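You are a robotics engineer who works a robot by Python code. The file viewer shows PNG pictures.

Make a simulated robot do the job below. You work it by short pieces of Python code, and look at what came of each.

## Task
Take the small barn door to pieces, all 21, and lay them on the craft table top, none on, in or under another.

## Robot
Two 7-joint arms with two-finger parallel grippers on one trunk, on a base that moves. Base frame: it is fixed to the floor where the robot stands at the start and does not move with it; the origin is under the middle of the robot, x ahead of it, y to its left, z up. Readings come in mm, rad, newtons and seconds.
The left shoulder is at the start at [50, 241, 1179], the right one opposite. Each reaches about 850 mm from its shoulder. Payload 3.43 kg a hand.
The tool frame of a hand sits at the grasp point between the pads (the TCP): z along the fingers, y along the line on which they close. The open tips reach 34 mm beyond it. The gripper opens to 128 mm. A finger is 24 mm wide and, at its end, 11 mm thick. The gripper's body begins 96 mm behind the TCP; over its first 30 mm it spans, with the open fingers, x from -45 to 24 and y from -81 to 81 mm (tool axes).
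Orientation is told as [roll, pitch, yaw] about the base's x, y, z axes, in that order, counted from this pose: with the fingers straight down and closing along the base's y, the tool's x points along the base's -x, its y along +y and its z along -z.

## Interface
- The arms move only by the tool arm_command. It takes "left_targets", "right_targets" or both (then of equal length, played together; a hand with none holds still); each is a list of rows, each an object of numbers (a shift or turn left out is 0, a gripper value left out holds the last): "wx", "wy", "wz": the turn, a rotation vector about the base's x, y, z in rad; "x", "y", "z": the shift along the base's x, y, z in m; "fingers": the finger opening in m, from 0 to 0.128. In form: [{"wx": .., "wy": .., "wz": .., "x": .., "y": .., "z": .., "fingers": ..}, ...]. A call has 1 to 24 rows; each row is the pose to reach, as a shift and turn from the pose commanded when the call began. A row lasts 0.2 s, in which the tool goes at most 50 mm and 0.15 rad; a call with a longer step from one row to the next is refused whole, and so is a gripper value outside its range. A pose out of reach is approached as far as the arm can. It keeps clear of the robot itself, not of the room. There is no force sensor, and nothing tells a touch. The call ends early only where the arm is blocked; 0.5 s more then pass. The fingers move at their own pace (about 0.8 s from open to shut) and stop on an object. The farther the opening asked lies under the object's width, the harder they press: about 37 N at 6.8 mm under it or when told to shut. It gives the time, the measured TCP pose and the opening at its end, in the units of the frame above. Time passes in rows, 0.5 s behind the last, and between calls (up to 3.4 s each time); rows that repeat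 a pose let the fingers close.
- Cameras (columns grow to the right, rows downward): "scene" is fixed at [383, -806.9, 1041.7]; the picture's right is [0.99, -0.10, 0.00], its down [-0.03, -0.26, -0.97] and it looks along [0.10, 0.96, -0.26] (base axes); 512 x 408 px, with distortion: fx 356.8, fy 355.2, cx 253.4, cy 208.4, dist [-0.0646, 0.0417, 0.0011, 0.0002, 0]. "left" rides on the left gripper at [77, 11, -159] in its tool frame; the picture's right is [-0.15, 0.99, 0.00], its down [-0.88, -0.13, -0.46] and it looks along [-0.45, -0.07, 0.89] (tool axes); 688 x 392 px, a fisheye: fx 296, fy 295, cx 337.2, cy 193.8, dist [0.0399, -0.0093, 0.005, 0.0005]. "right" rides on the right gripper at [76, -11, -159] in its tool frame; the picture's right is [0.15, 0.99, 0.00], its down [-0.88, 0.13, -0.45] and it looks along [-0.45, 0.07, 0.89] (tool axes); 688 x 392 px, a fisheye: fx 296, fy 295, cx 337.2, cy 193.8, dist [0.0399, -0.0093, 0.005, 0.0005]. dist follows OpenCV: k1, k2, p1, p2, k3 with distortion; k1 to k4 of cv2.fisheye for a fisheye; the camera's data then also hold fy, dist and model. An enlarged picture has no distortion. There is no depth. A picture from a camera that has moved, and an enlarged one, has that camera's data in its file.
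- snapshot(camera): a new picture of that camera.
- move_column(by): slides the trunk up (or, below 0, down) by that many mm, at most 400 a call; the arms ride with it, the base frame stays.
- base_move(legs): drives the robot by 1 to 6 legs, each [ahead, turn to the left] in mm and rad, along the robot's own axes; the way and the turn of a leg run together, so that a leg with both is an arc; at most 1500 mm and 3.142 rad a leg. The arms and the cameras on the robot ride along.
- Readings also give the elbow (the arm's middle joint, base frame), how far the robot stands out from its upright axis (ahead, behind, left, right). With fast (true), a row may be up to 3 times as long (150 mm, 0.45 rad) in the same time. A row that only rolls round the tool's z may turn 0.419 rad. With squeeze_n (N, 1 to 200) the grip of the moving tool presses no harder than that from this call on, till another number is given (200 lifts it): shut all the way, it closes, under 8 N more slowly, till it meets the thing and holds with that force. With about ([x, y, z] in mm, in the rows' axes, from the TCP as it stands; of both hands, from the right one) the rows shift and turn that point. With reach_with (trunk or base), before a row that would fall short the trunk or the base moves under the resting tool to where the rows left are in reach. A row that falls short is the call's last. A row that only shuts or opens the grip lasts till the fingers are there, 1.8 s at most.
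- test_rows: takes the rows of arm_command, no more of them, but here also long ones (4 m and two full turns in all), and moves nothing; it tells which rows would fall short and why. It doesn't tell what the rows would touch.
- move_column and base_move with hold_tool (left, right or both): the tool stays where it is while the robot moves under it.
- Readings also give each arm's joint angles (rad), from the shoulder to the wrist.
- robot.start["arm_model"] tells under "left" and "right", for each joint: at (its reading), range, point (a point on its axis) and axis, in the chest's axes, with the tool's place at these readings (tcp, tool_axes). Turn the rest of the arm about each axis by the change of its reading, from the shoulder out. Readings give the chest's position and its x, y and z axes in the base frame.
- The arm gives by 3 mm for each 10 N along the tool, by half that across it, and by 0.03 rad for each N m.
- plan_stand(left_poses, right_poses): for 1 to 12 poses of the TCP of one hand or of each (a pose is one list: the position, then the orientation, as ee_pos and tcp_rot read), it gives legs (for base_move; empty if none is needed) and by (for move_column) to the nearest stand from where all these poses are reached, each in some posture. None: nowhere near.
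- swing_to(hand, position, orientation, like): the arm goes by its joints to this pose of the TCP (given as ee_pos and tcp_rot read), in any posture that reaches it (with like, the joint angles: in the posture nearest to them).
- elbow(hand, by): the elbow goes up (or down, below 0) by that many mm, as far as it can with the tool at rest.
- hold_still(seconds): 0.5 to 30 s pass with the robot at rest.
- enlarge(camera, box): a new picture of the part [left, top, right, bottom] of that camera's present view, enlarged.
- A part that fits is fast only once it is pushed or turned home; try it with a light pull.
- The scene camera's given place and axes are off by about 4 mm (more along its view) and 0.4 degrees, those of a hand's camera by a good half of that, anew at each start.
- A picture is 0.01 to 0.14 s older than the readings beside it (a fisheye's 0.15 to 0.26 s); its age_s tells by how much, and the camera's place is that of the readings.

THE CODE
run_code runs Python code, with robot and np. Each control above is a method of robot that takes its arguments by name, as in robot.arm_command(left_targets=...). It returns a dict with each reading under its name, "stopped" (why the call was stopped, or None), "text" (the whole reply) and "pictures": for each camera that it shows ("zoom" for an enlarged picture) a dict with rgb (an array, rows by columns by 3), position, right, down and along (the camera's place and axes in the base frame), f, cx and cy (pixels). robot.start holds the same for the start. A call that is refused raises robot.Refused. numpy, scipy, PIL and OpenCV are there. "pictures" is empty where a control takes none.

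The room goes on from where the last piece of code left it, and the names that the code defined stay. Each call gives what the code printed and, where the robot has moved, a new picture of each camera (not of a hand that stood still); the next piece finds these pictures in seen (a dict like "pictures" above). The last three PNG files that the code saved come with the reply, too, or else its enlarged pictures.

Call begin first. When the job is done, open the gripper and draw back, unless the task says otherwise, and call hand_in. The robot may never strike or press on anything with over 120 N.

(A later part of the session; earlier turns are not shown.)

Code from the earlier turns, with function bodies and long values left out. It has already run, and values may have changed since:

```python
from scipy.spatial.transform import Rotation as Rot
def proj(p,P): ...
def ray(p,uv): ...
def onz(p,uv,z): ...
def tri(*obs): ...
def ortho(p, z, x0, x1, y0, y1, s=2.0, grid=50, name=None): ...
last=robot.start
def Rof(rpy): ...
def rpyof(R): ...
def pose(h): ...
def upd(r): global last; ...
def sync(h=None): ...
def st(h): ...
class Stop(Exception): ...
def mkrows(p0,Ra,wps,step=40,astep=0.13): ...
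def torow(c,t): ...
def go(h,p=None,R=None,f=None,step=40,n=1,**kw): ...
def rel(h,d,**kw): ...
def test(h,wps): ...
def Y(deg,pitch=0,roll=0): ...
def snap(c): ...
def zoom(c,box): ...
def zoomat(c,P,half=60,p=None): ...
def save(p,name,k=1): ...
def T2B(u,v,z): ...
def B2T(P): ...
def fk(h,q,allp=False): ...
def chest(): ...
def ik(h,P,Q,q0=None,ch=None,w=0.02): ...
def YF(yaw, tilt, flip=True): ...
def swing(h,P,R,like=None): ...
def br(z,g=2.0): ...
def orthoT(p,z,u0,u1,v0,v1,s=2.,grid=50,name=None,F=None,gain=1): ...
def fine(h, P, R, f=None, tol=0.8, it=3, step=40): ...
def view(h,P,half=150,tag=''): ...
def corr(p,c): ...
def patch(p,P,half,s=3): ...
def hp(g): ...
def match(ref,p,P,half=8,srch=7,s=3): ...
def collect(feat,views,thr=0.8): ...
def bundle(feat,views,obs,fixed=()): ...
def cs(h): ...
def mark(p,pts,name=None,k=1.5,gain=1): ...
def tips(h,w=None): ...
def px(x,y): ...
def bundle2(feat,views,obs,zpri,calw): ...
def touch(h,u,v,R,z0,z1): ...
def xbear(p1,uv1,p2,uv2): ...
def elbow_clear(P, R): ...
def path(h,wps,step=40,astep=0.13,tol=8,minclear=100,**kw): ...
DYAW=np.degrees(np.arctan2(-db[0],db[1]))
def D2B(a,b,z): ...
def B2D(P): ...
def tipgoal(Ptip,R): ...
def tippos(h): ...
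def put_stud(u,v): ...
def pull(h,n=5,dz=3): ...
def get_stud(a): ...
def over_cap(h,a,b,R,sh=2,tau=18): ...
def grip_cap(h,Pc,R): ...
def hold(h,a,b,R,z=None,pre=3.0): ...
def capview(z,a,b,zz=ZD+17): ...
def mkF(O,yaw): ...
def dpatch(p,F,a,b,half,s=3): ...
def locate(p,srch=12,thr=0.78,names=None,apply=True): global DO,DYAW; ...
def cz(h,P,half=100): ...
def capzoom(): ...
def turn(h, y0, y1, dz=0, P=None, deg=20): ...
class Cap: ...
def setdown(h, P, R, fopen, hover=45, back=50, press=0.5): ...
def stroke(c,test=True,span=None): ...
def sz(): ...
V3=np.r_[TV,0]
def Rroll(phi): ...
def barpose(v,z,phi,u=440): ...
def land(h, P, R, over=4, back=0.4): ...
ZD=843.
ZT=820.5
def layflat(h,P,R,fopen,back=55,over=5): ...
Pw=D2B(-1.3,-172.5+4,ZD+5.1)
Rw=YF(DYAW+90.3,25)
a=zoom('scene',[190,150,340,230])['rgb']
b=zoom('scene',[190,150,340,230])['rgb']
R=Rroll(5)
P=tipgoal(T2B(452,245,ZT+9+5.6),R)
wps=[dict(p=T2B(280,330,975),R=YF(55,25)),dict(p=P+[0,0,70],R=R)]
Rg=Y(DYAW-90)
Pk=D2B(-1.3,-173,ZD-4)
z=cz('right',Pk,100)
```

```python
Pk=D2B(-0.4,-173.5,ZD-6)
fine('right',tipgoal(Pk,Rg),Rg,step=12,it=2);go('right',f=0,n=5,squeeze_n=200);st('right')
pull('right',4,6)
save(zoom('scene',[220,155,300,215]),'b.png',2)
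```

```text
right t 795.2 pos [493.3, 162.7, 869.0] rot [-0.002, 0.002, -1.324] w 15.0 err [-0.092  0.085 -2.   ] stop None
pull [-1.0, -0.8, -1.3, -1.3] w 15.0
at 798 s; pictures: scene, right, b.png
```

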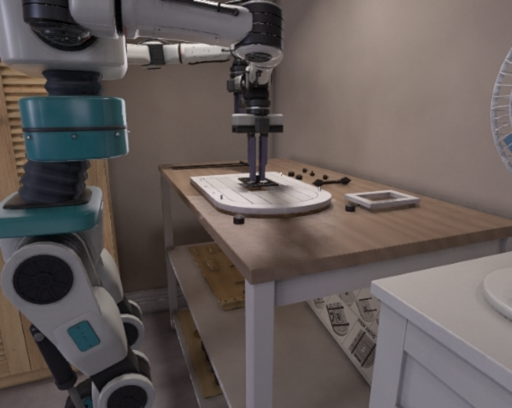

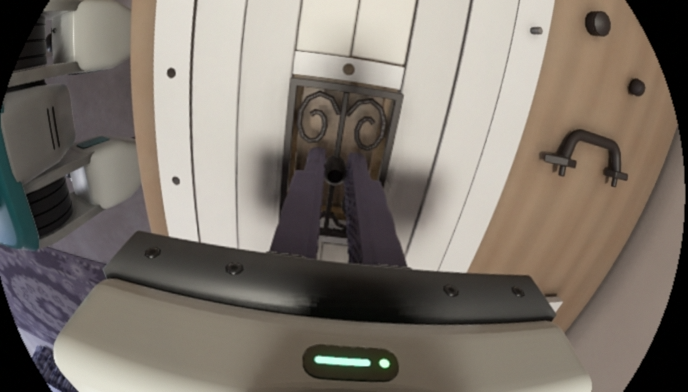

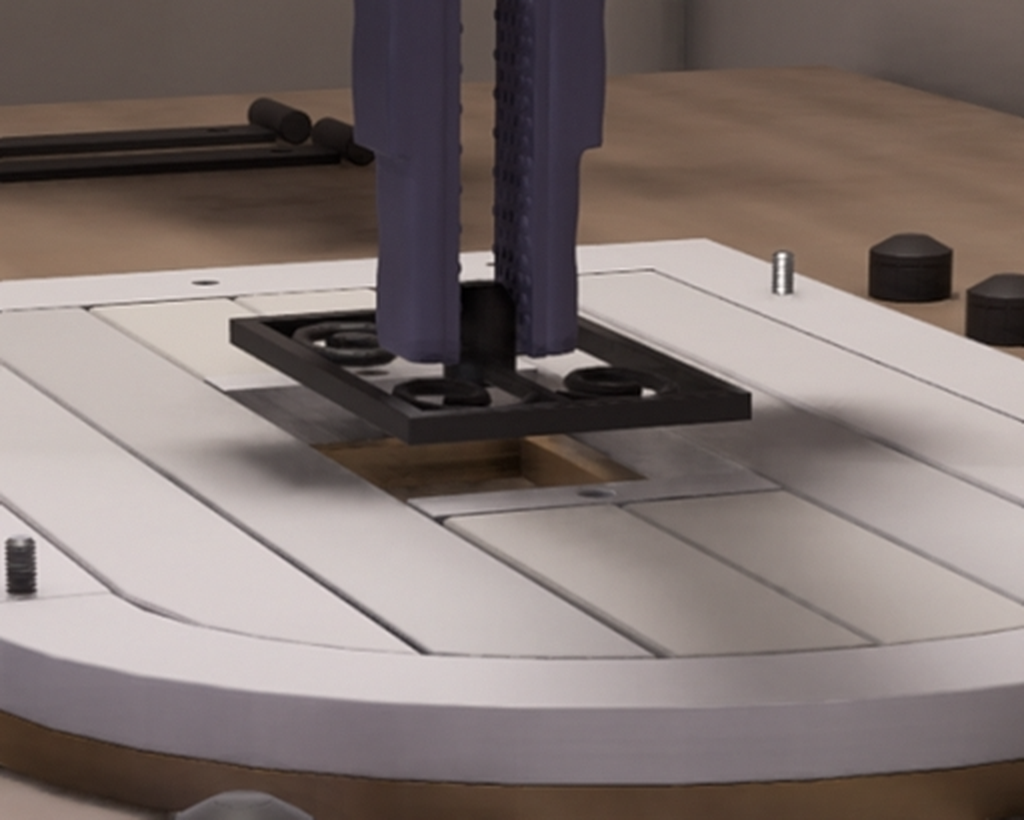

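```python
rel('right',[0,0,50],step=20);sync('right');R=Y(-75)
path('right',[dict(p=T2B(260,260,945),R=R),dict(p=T2B(322,100,930))],step=25,tol=25)
layflat('right',T2B(322,100,ZT+34+6.5),R,36)
path('right',[dict(p=T2B(250,250,960)),dict(p=T2B(190,380,945),R=Y(DYAW-90),f=127)],tol=25);sync('right')
z1=cz('right',D2B(0,-174,ZD),120)
orthoT(z1,ZD,-150,150,-260,-90,5,10,'a.png',F=D2B)
orthoT(z1,ZD-14,-60,60,-260,-90,7,10,'b.png',F=D2B,gain=1.3);
```

```text
lay [(4.0, 2.5), (2.5, 2.4), (1.0, 1.2), (-0.5, -0.2), (-2.0, -2.2), (-3.5, -2.3), (-5.0, -2.3)]
at 814 s; pictures: scene, right, a.png, b.png
```

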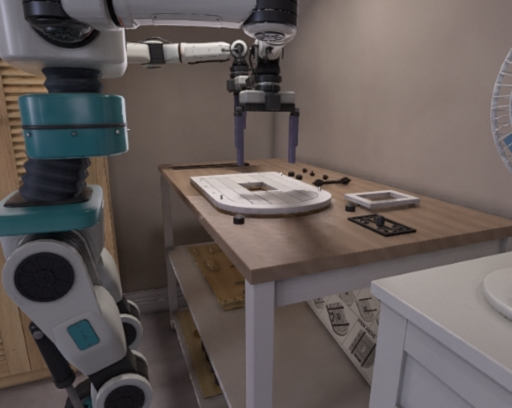

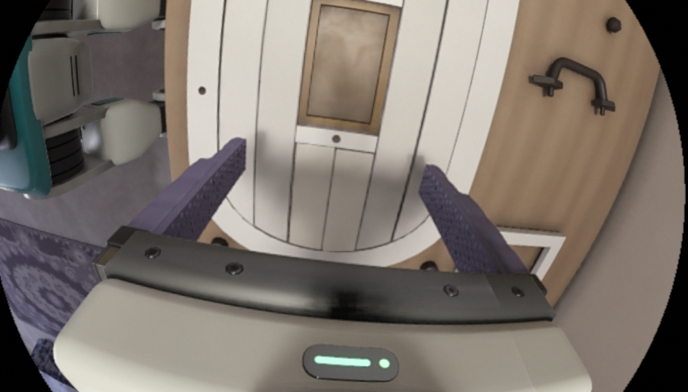

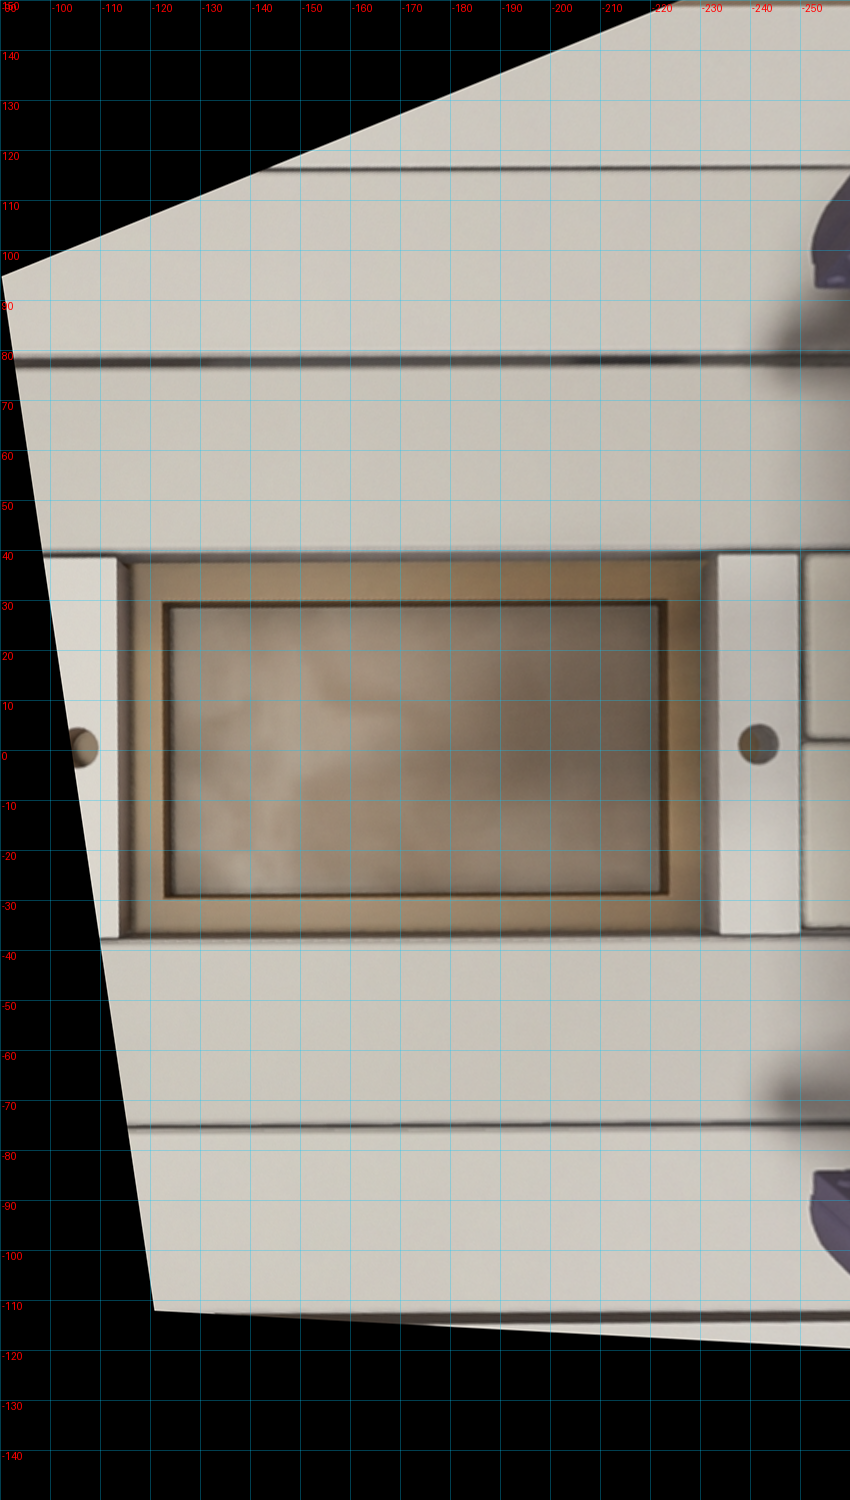

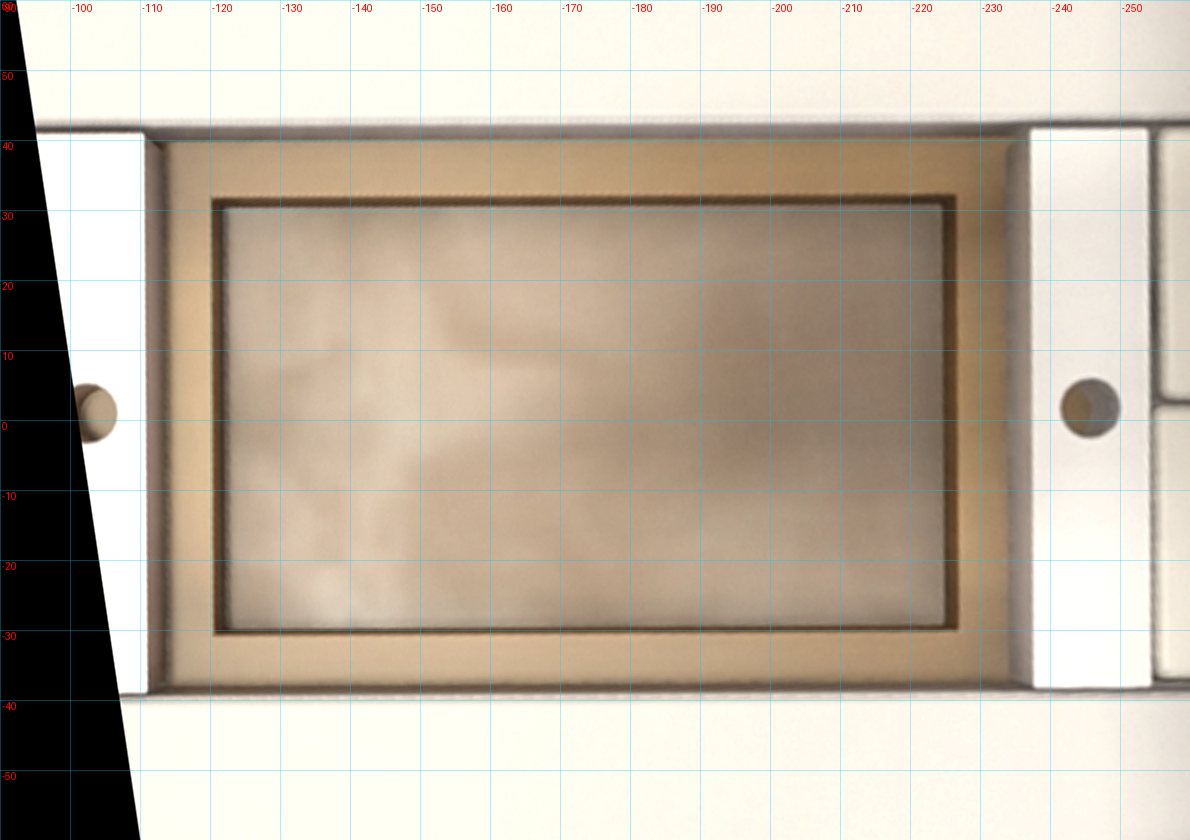

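```python
def axes(): o=D2B(0,0,0);return D2B(1,0,0)-o,D2B(0,1,0)-o
def flipsetup(h,side,yaw,a0,b,lean=10):
    # side -1: plank on the near side. a0: face of the blocks on that side
    ea,eb=axes();R=Rot.from_rotvec(-side*eb*np.radians(lean)).as_matrix()@Y(yaw)
    sg=np.sign(R[:,1]@ea)*(-side)
    off=R@np.array([0,sg*64,34])
    return R,(lambda s,z: D2B(a0+side*s,b,ZD-14+z)-off),(lambda : (lambda q:(round(float((q[0]-a0)*side),1),round(float(q[2]-ZD+14),1)))(B2D(pose(h)[0]+pose(h)[1]@np.array([0,sg*64,34]))))
def Q(th,h_=7,pre=3.5):
    t=np.radians(th);q=np.array([40-14*np.sin(t)-37*np.cos(t)+h_*np.sin(t),37*np.sin(t)+h_*np.cos(t)])
    k=np.radians(max(th-12,0)*0.75);return q+pre*np.array([np.cos(k),-np.sin(k)])
Rf,FP,FM=flipsetup('right',-1,DYAW-90,-37.3,-178)
go('right',FP(-8,50),Rf,f=128,tol=25);fine('right',FP(-8,22),Rf,step=15);fine('right',FP(-7,7),Rf,step=8,it=2);print(FM())
def sview(): upd(robot.hold_still(seconds=0.5));return zoom('scene',[205,160,285,222])['rgb']
a=sview();go('right',FP(0,7),step=3);print(FM());go('right',FP(*Q(0)),step=2);print(FM());b=sview()
save(np.hstack([a,b]),'a.png',1.8)
```

```text
(-7.1, 8.1)
(0.0, 7.3)
(2.8, 6.2)
at 822 s; pictures: scene, right, a.png
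```

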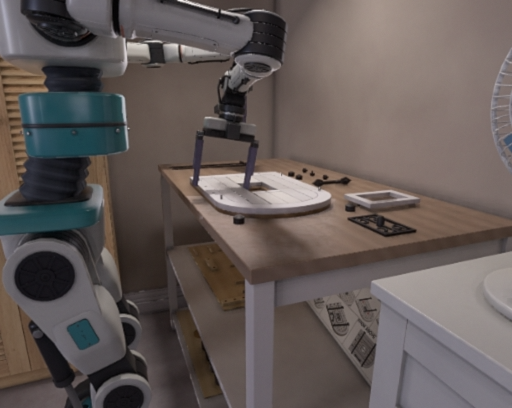

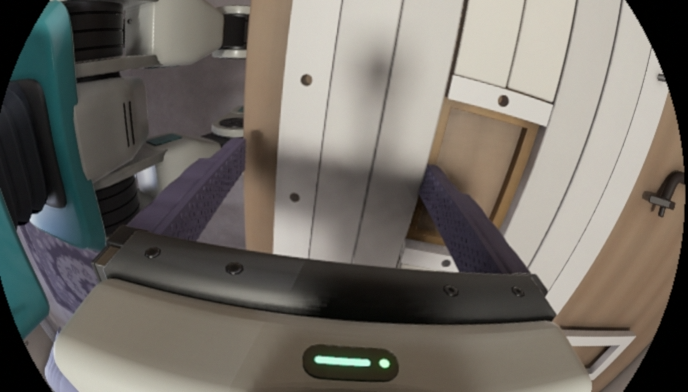

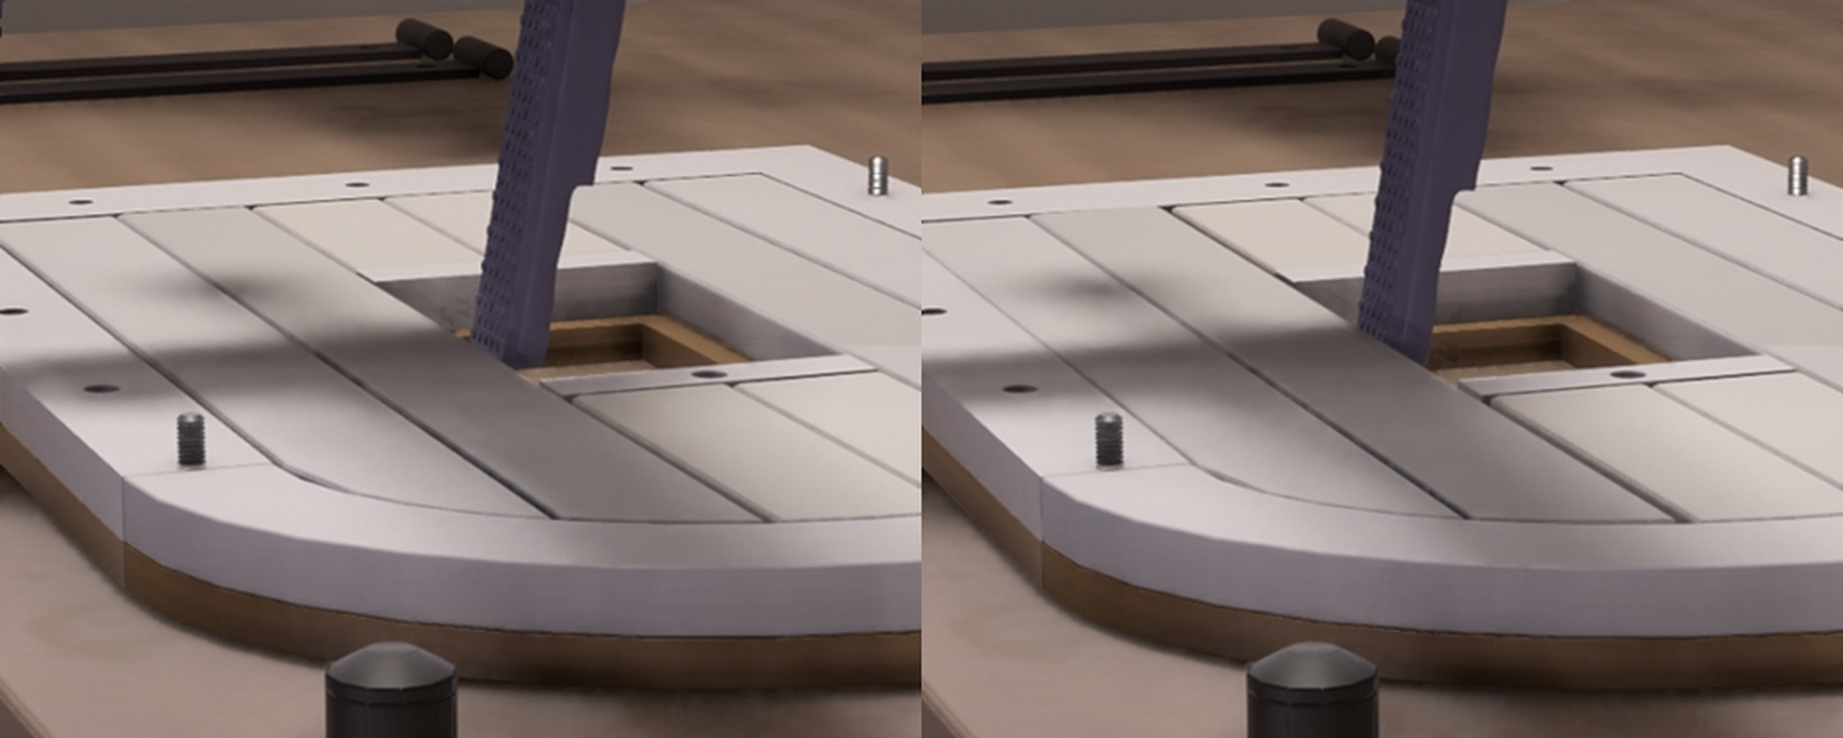

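```python
ims=[]
for th in (5,10,15,20,25):
    go('right',FP(*Q(th)),n=2);print(th,Q(th).round(1),FM())
    if th in(10,25): ims.append(sview())
save(np.hstack(ims),'a.png',1.8)
```

```text
5 [ 6.  10.2] (2.9, 10.5)
10 [ 5.8 13.3] (2.7, 14.0)
15 [ 5.9 16.2] (2.1, 15.9)
20 [ 6.3 18.9] (3.6, 19.1)
25 [ 7.  21.4] (4.5, 22.4)
at 827 s; pictures: scene, right, a.png
```

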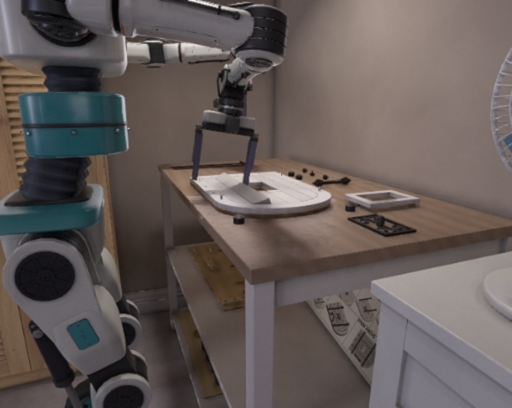

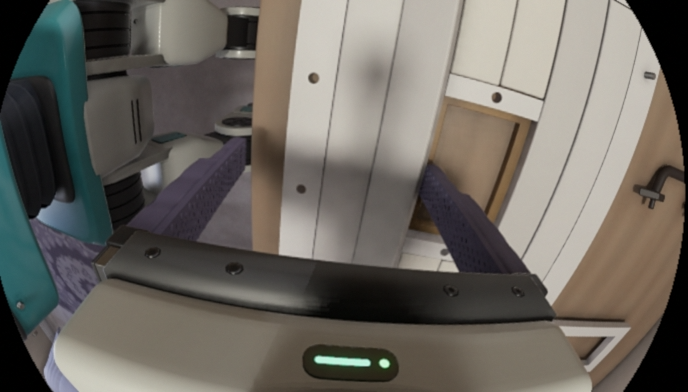

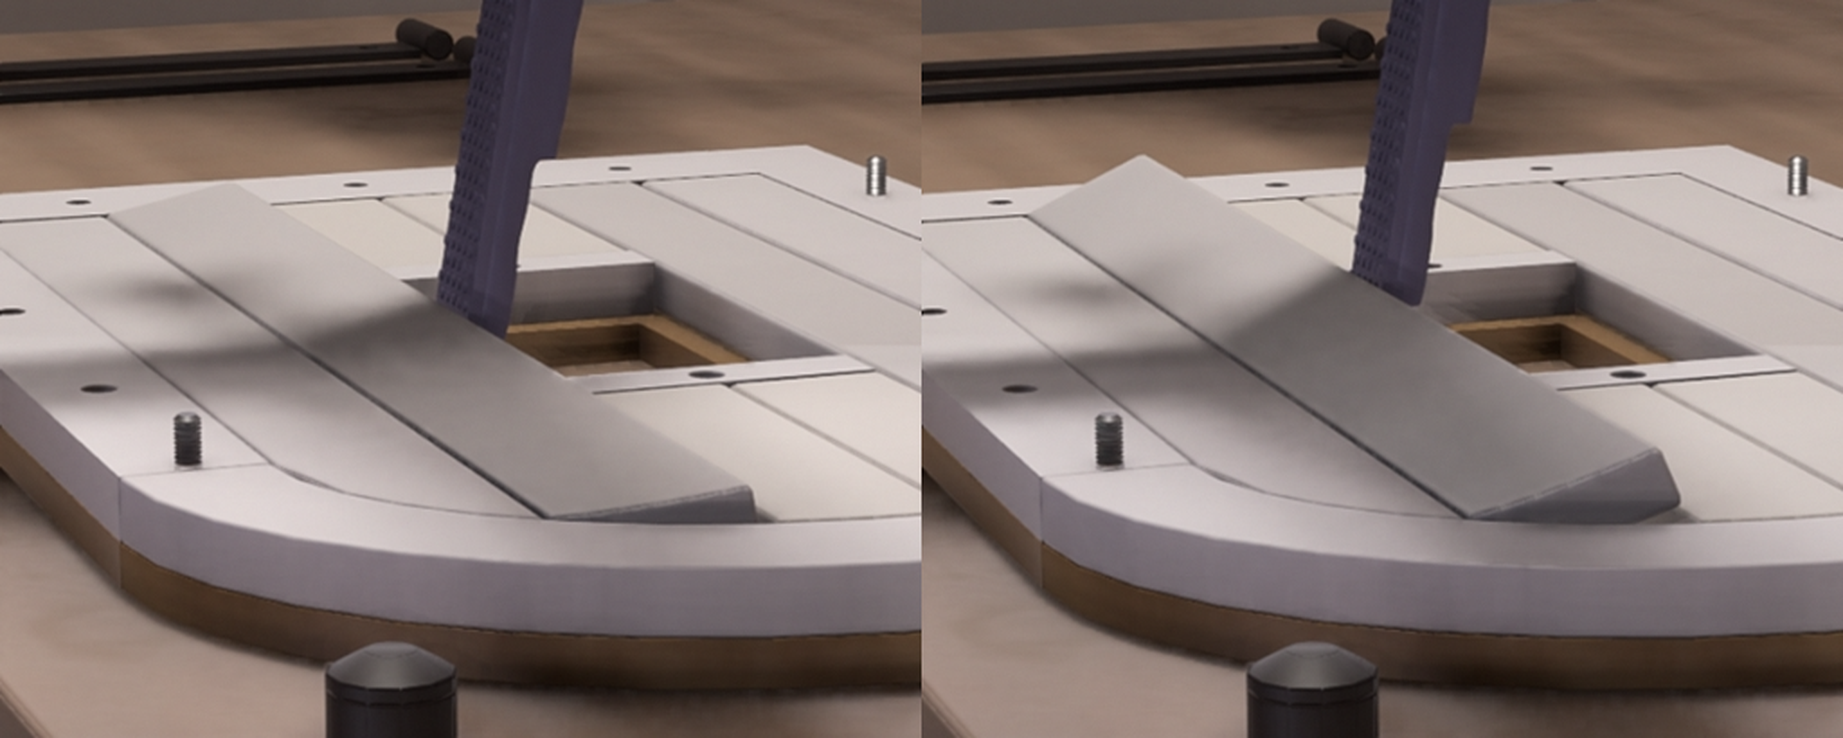

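```python
ims=[]
for th in (30,35,40,45,50,55,60):
    q=Q(th)+[0,(th-25)/35*2.0];go('right',FP(*q),n=2);print(th,q.round(1),FM())
    if th in(45,60): ims.append(sview())
save(np.hstack(ims),'a.png',1.8)
```

```text
30 [ 7.9 24. ] (4.7, 25.7)
35 [ 9.  26.5] (5.6, 28.5)
40 [10.4 28.7] (11.1, 28.9)
45 [12.1 30.8] (12.5, 30.6)
50 [13.9 32.6] (14.4, 34.5)
55 [16.  34.2] (17.9, 35.7)
60 [18.3 35.5] (16.4, 36.9)
at 833 s; pictures: scene, right, a.png
```

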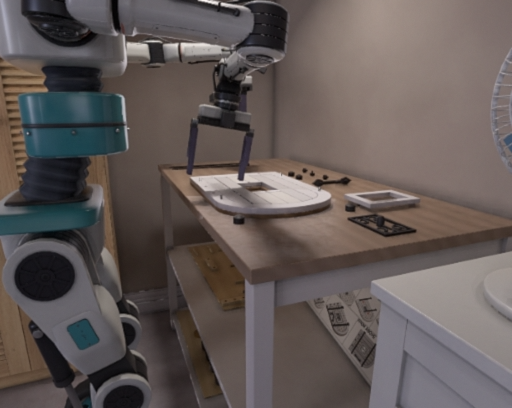

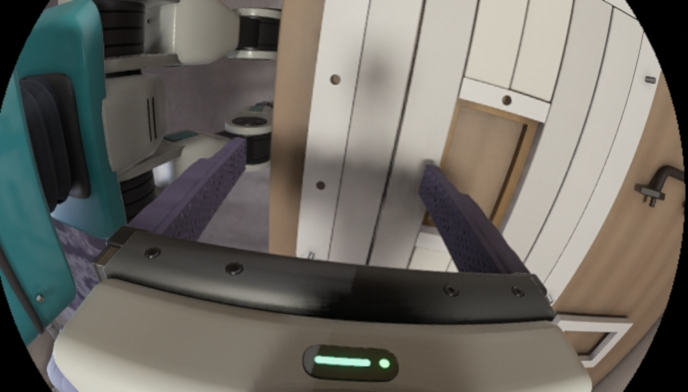

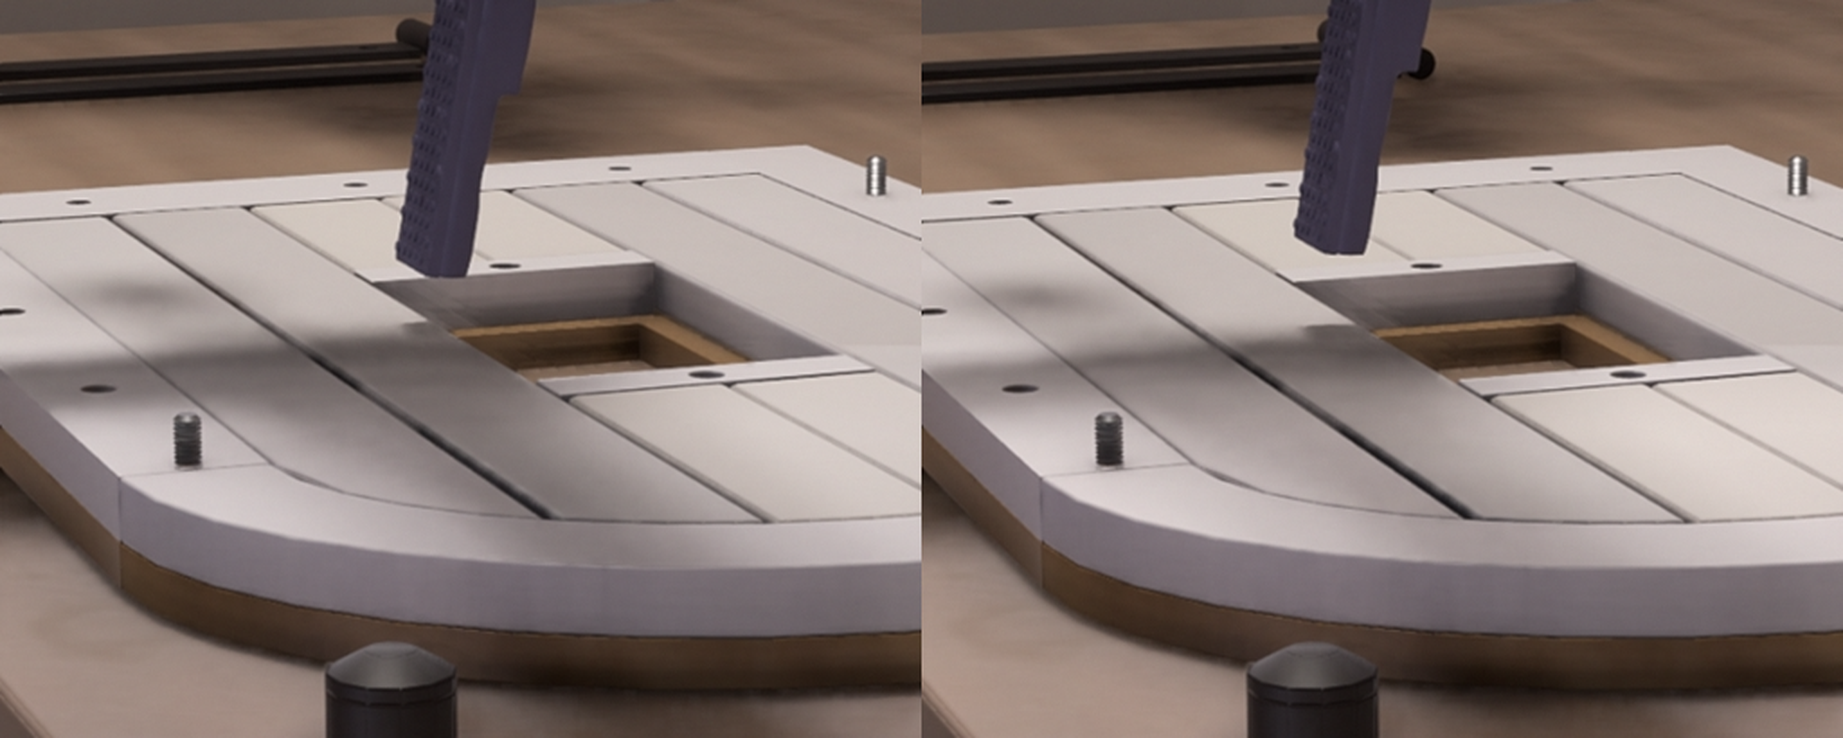

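```python
def leanR(side,yaw,lean,pitch):
    # lean: fingers point outward (side*a); pitch>0: fingers point toward +b
    ea,eb=axes();return Rot.from_rotvec(-side*eb*np.radians(lean)).as_matrix()@Rot.from_rotvec(ea*np.radians(pitch)).as_matrix()@Y(yaw)
class Fin:
    # inner finger's pad edge at the tip; low=True: its lowest corner
    def __init__(s,h,side,a0,yaw): s.h,s.side,s.a0,s.yaw=h,side,a0,yaw
    def pt(s,R,w,low):
        ea,eb=axes();sg=np.sign(R[:,1]@ea)*(-s.side);x=0 if not low else -12*np.sign(R[2,0])*(abs(R[2,0])>0.03)
        return np.array([x,sg*w/2,34])
    def goal(s,sz,b,lean,pitch,w,low=True):
        R=leanR(s.side,s.yaw,lean,pitch);o=R@s.pt(R,w,low);ea,eb=axes();oc=R@s.pt(R,w,False)
        P=D2B(s.a0+s.side*sz[0],b,ZD-14+sz[1])-o+eb*((o-oc)@eb);return dict(p=P,R=R,f=w)
    def meas(s,low=True):
        p,R=pose(s.h);q=B2D(p+R@s.pt(R,last[s.h+'_gripper_width'],low));return np.round([(q[0]-s.a0)*s.side,q[2]-ZD+14],1)
FR=Fin('right',-1,-37.3,DYAW-90);FL=Fin('left',-1,-37.3,DYAW-90)
rel('right',[0,0,30]);sync('right')
g=FR.goal((-10,30),-212,10,15,128);go('right',g['p'],g['R'],tol=25);fine('right',g['p'],g['R']);print(FR.meas())
g=FL.goal((-25,45),-157,30,-20,50)
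wps=[dict(p=T2B(240,680,1000),R=Y(240)),dict(p=g['p']+[0,0,50]+V3*60,R=g['R']),dict(p=g['p'])]
g2=FL.goal((4,9),-157,30,-20,50)
test('left',wps+[dict(p=g2['p'])]);print(ik('left',g2['p'],g2['R'],[1.6,.5,-1.6,1.3,-1.5,1.6,2.4]))
```

```text
[-9.8 31.8]
every row is in reach
(array([ 1.268,  0.399, -1.523,  1.252, -1.197,  1.507,  2.433]), np.float64(0.0050527120914079906))
at 836 s; pictures: scene, right
```

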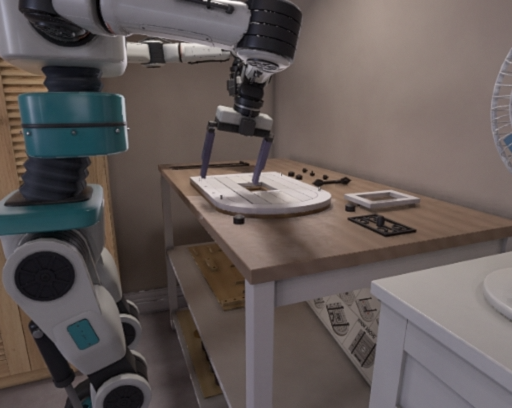

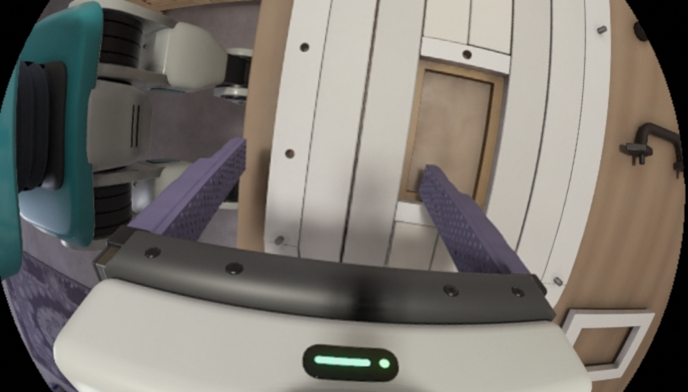

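```python
go('left',f=50);path('left',wps[:2],step=30,tol=25);fine('left',g['p'],g['R'],step=15);print(FL.meas())
zl=cz('left',D2B(-20,-160,ZD),110);zr=cz('right',D2B(-20,-170,ZD),130)
a=orthoT(zl,ZD,-130,70,-260,-70,4,10,F=D2B);b=orthoT(zr,ZD,-130,70,-260,-70,4,10,F=D2B);save(np.hstack([a,b]),'a.png')
save(zoom('scene',[150,0,400,215]),'b.png',2)
```

```text
[-26.   44.6]
at 844 s; pictures: scene, left, a.png, b.png
```

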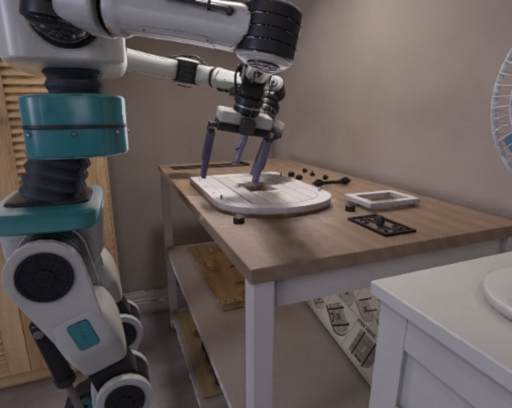

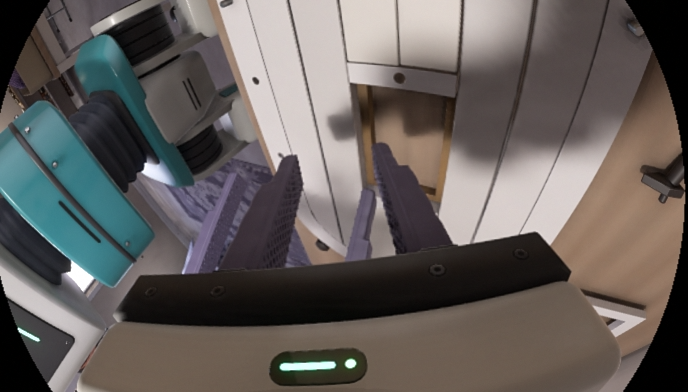

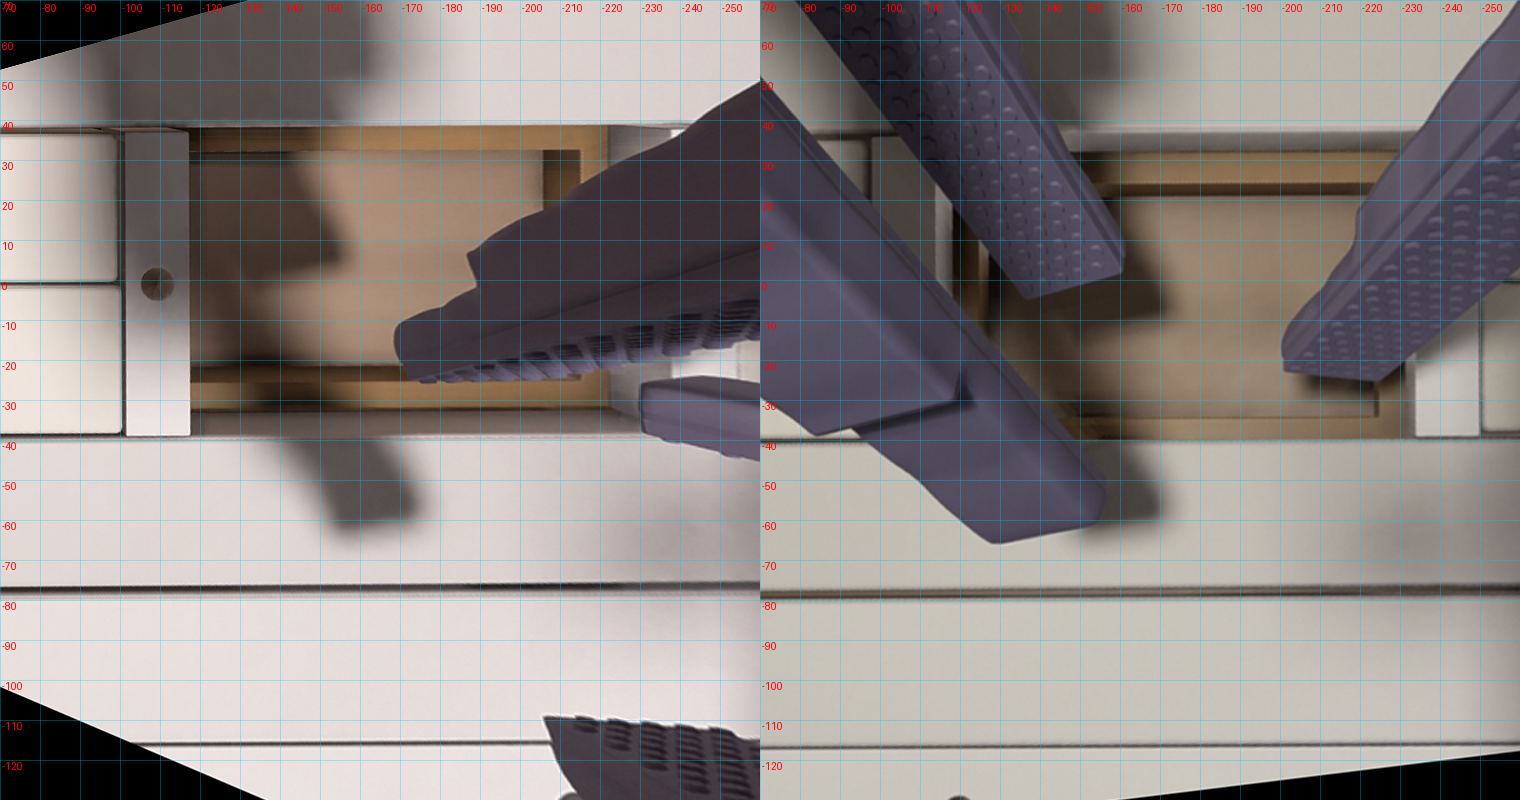

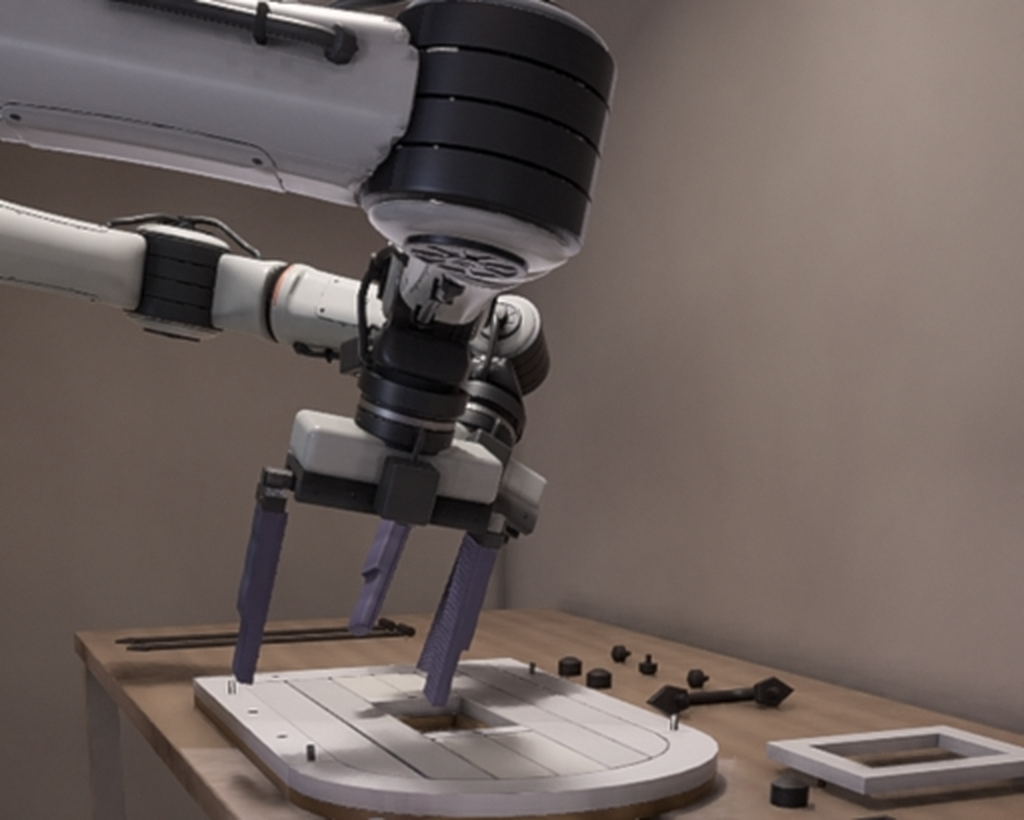

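```python
FR.a0=-38.7;FL.a0=-38.6
def mv(F,sz,b,lean,pitch,w,low=True,fine_=False,**kw):
    g=F.goal(sz,b,lean,pitch,w,low)
    if fine_: fine(F.h,g['p'],g['R'],step=10,it=2)
    else: go(F.h,g['p'],g['R'],f=(w if abs(w-last[F.h+'_gripper_width'])>1.5 else None),**kw)
    return F.meas(low)
print(mv(FR,(-7,4),-211,10,15,128,fine_=True))
print(mv(FR,(0,4),-211,10,15,128,step=3));print(mv(FR,Q(0,4),-211,10,15,128,step=2))
for th in (5,10,15,20,24,28): print(th,Q(th,4).round(1),mv(FR,Q(th,4),-211,10,15,128,n=2))
save(sview(),'a.png',2)
save(br(cz('left',D2B(-45,-170,ZD+5),70),1.3),'b.png',1.3)
```

```text
[-5.9  4.7]
[1.5 4.1]
[3.5 4.7]
5 [5.8 7.2] [6.6 6.4]
10 [ 5.3 10.4] [3.9 9.7]
15 [ 5.2 13.3] [ 4.7 12.5]
20 [ 5.3 16. ] [ 3.5 15.3]
24 [ 5.6 18.2] [ 4.9 18.3]
28 [ 6.1 20.2] [ 4.5 20. ]
at 853 s; pictures: scene, right, a.png, b.png
```

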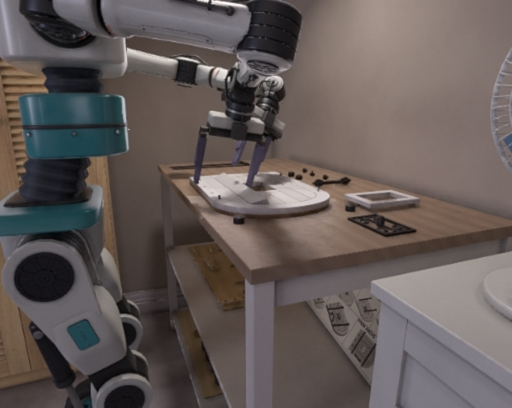

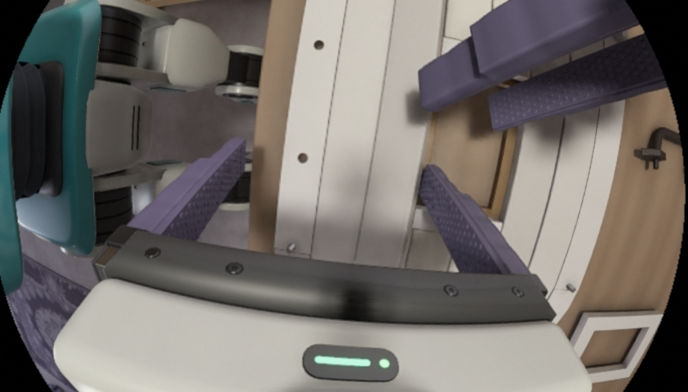

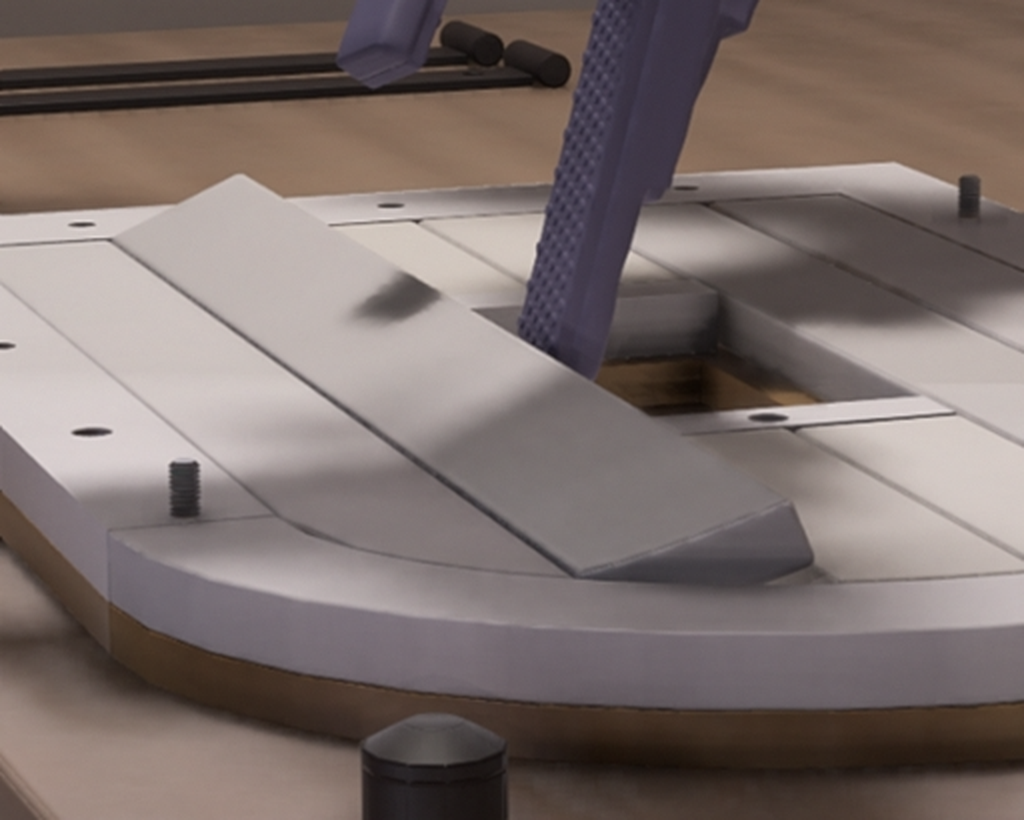

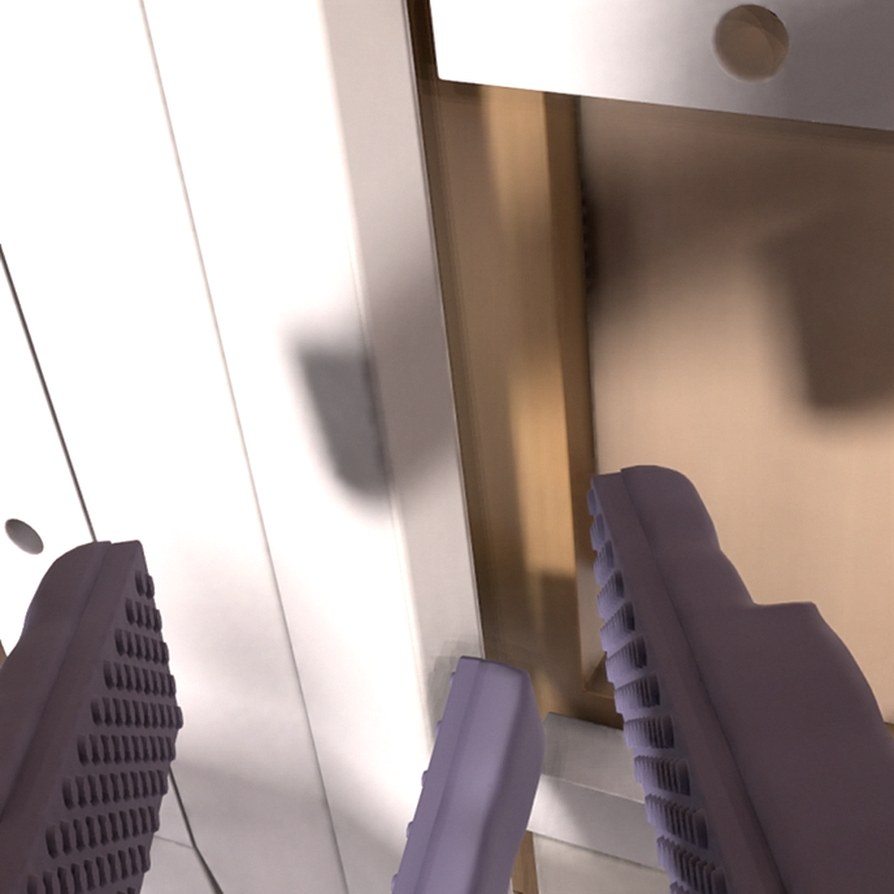

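```python
zl=cz('left',D2B(-45,-170,ZD+5),70)
def sz_(p,uv,z,F,k=1.3): q=B2D(onz(p,np.array(uv)/k,ZD-14+z));return np.round([(q[0]-F.a0)*F.side,q[1]],1)
print('block corner',sz_(zl,(440,79),14,FL),'A',[sz_(zl,uv,17,FL) for uv in[(412,75),(455,420),(485,650)]],'ledge',sz_(zl,(560,400),0,FL))
dn=lambda s,z,l=30:(round(s*np.sin(np.radians(l))-z*np.cos(np.radians(l)),1),round(s*np.cos(np.radians(l))+z*np.sin(np.radians(l)),1))
print(dn(*[sz_(zl,(455,420),17,FL)[0],17]))
```

```text
block corner [   2.5 -117.4] A [array([   4.5, -115.6]), array([   4.7, -164.7]), array([   4.5, -208.2])] ledge [  -3.2 -171.7]
(np.float64(-12.4), np.float64(12.6))
at 854 s; pictures: scene, 1122_zoom.png
```

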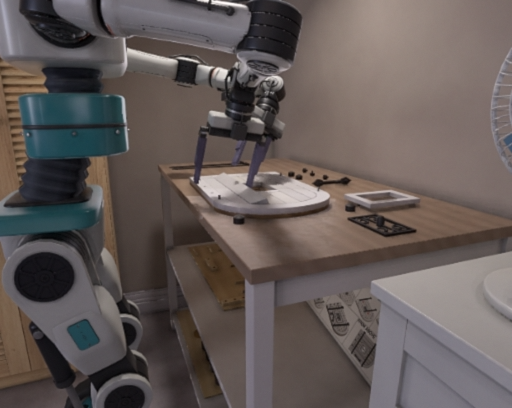

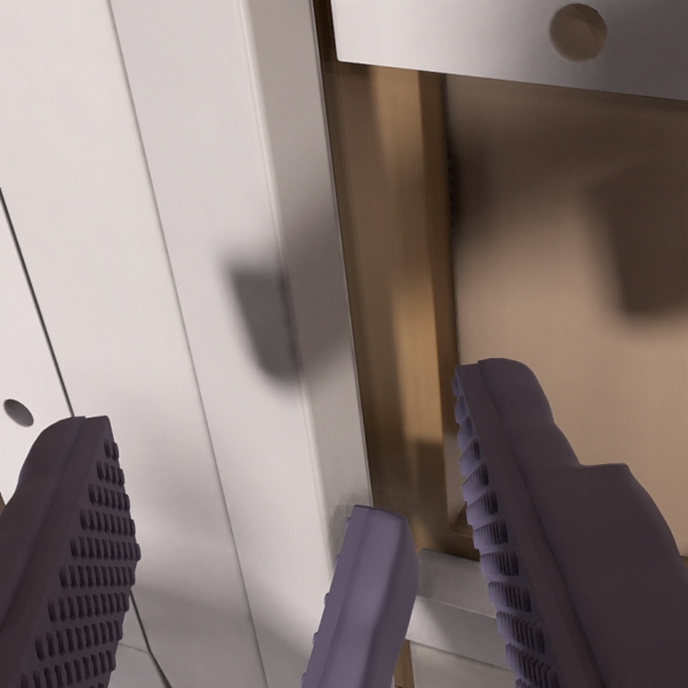

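```python
def sz(d,n,l=30): l=np.radians(l);return (d*np.sin(l)+n*np.cos(l),-d*np.cos(l)+n*np.sin(l))
print(dn(*mv(FL,sz(-26,6),-160,30,-20,50,fine_=True)))
print(dn(*mv(FL,sz(-6,7),-160,30,-20,50,step=5)))
print(dn(*mv(FL,sz(-3.5,10.5),-160,30,-20,50,n=2)))
a=br(cz('left',D2B(-45,-170,ZD+5),60),1.2)
print(dn(*mv(FL,sz(-2.5,12.8),-160,30,-20,50,n=2)))
b=br(cz('left',D2B(-45,-170,ZD+5),60),1.2);save(np.hstack([a,b]),'b.png',1.2)
save(sview(),'a.png',2)
```

```text
(np.float64(-25.7), np.float64(6.1))
(np.float64(-6.1), np.float64(7.1))
(np.float64(-2.6), np.float64(11.7))
(np.float64(-2.5), np.float64(11.7))
at 859 s; pictures: scene, left, b.png, a.png
```

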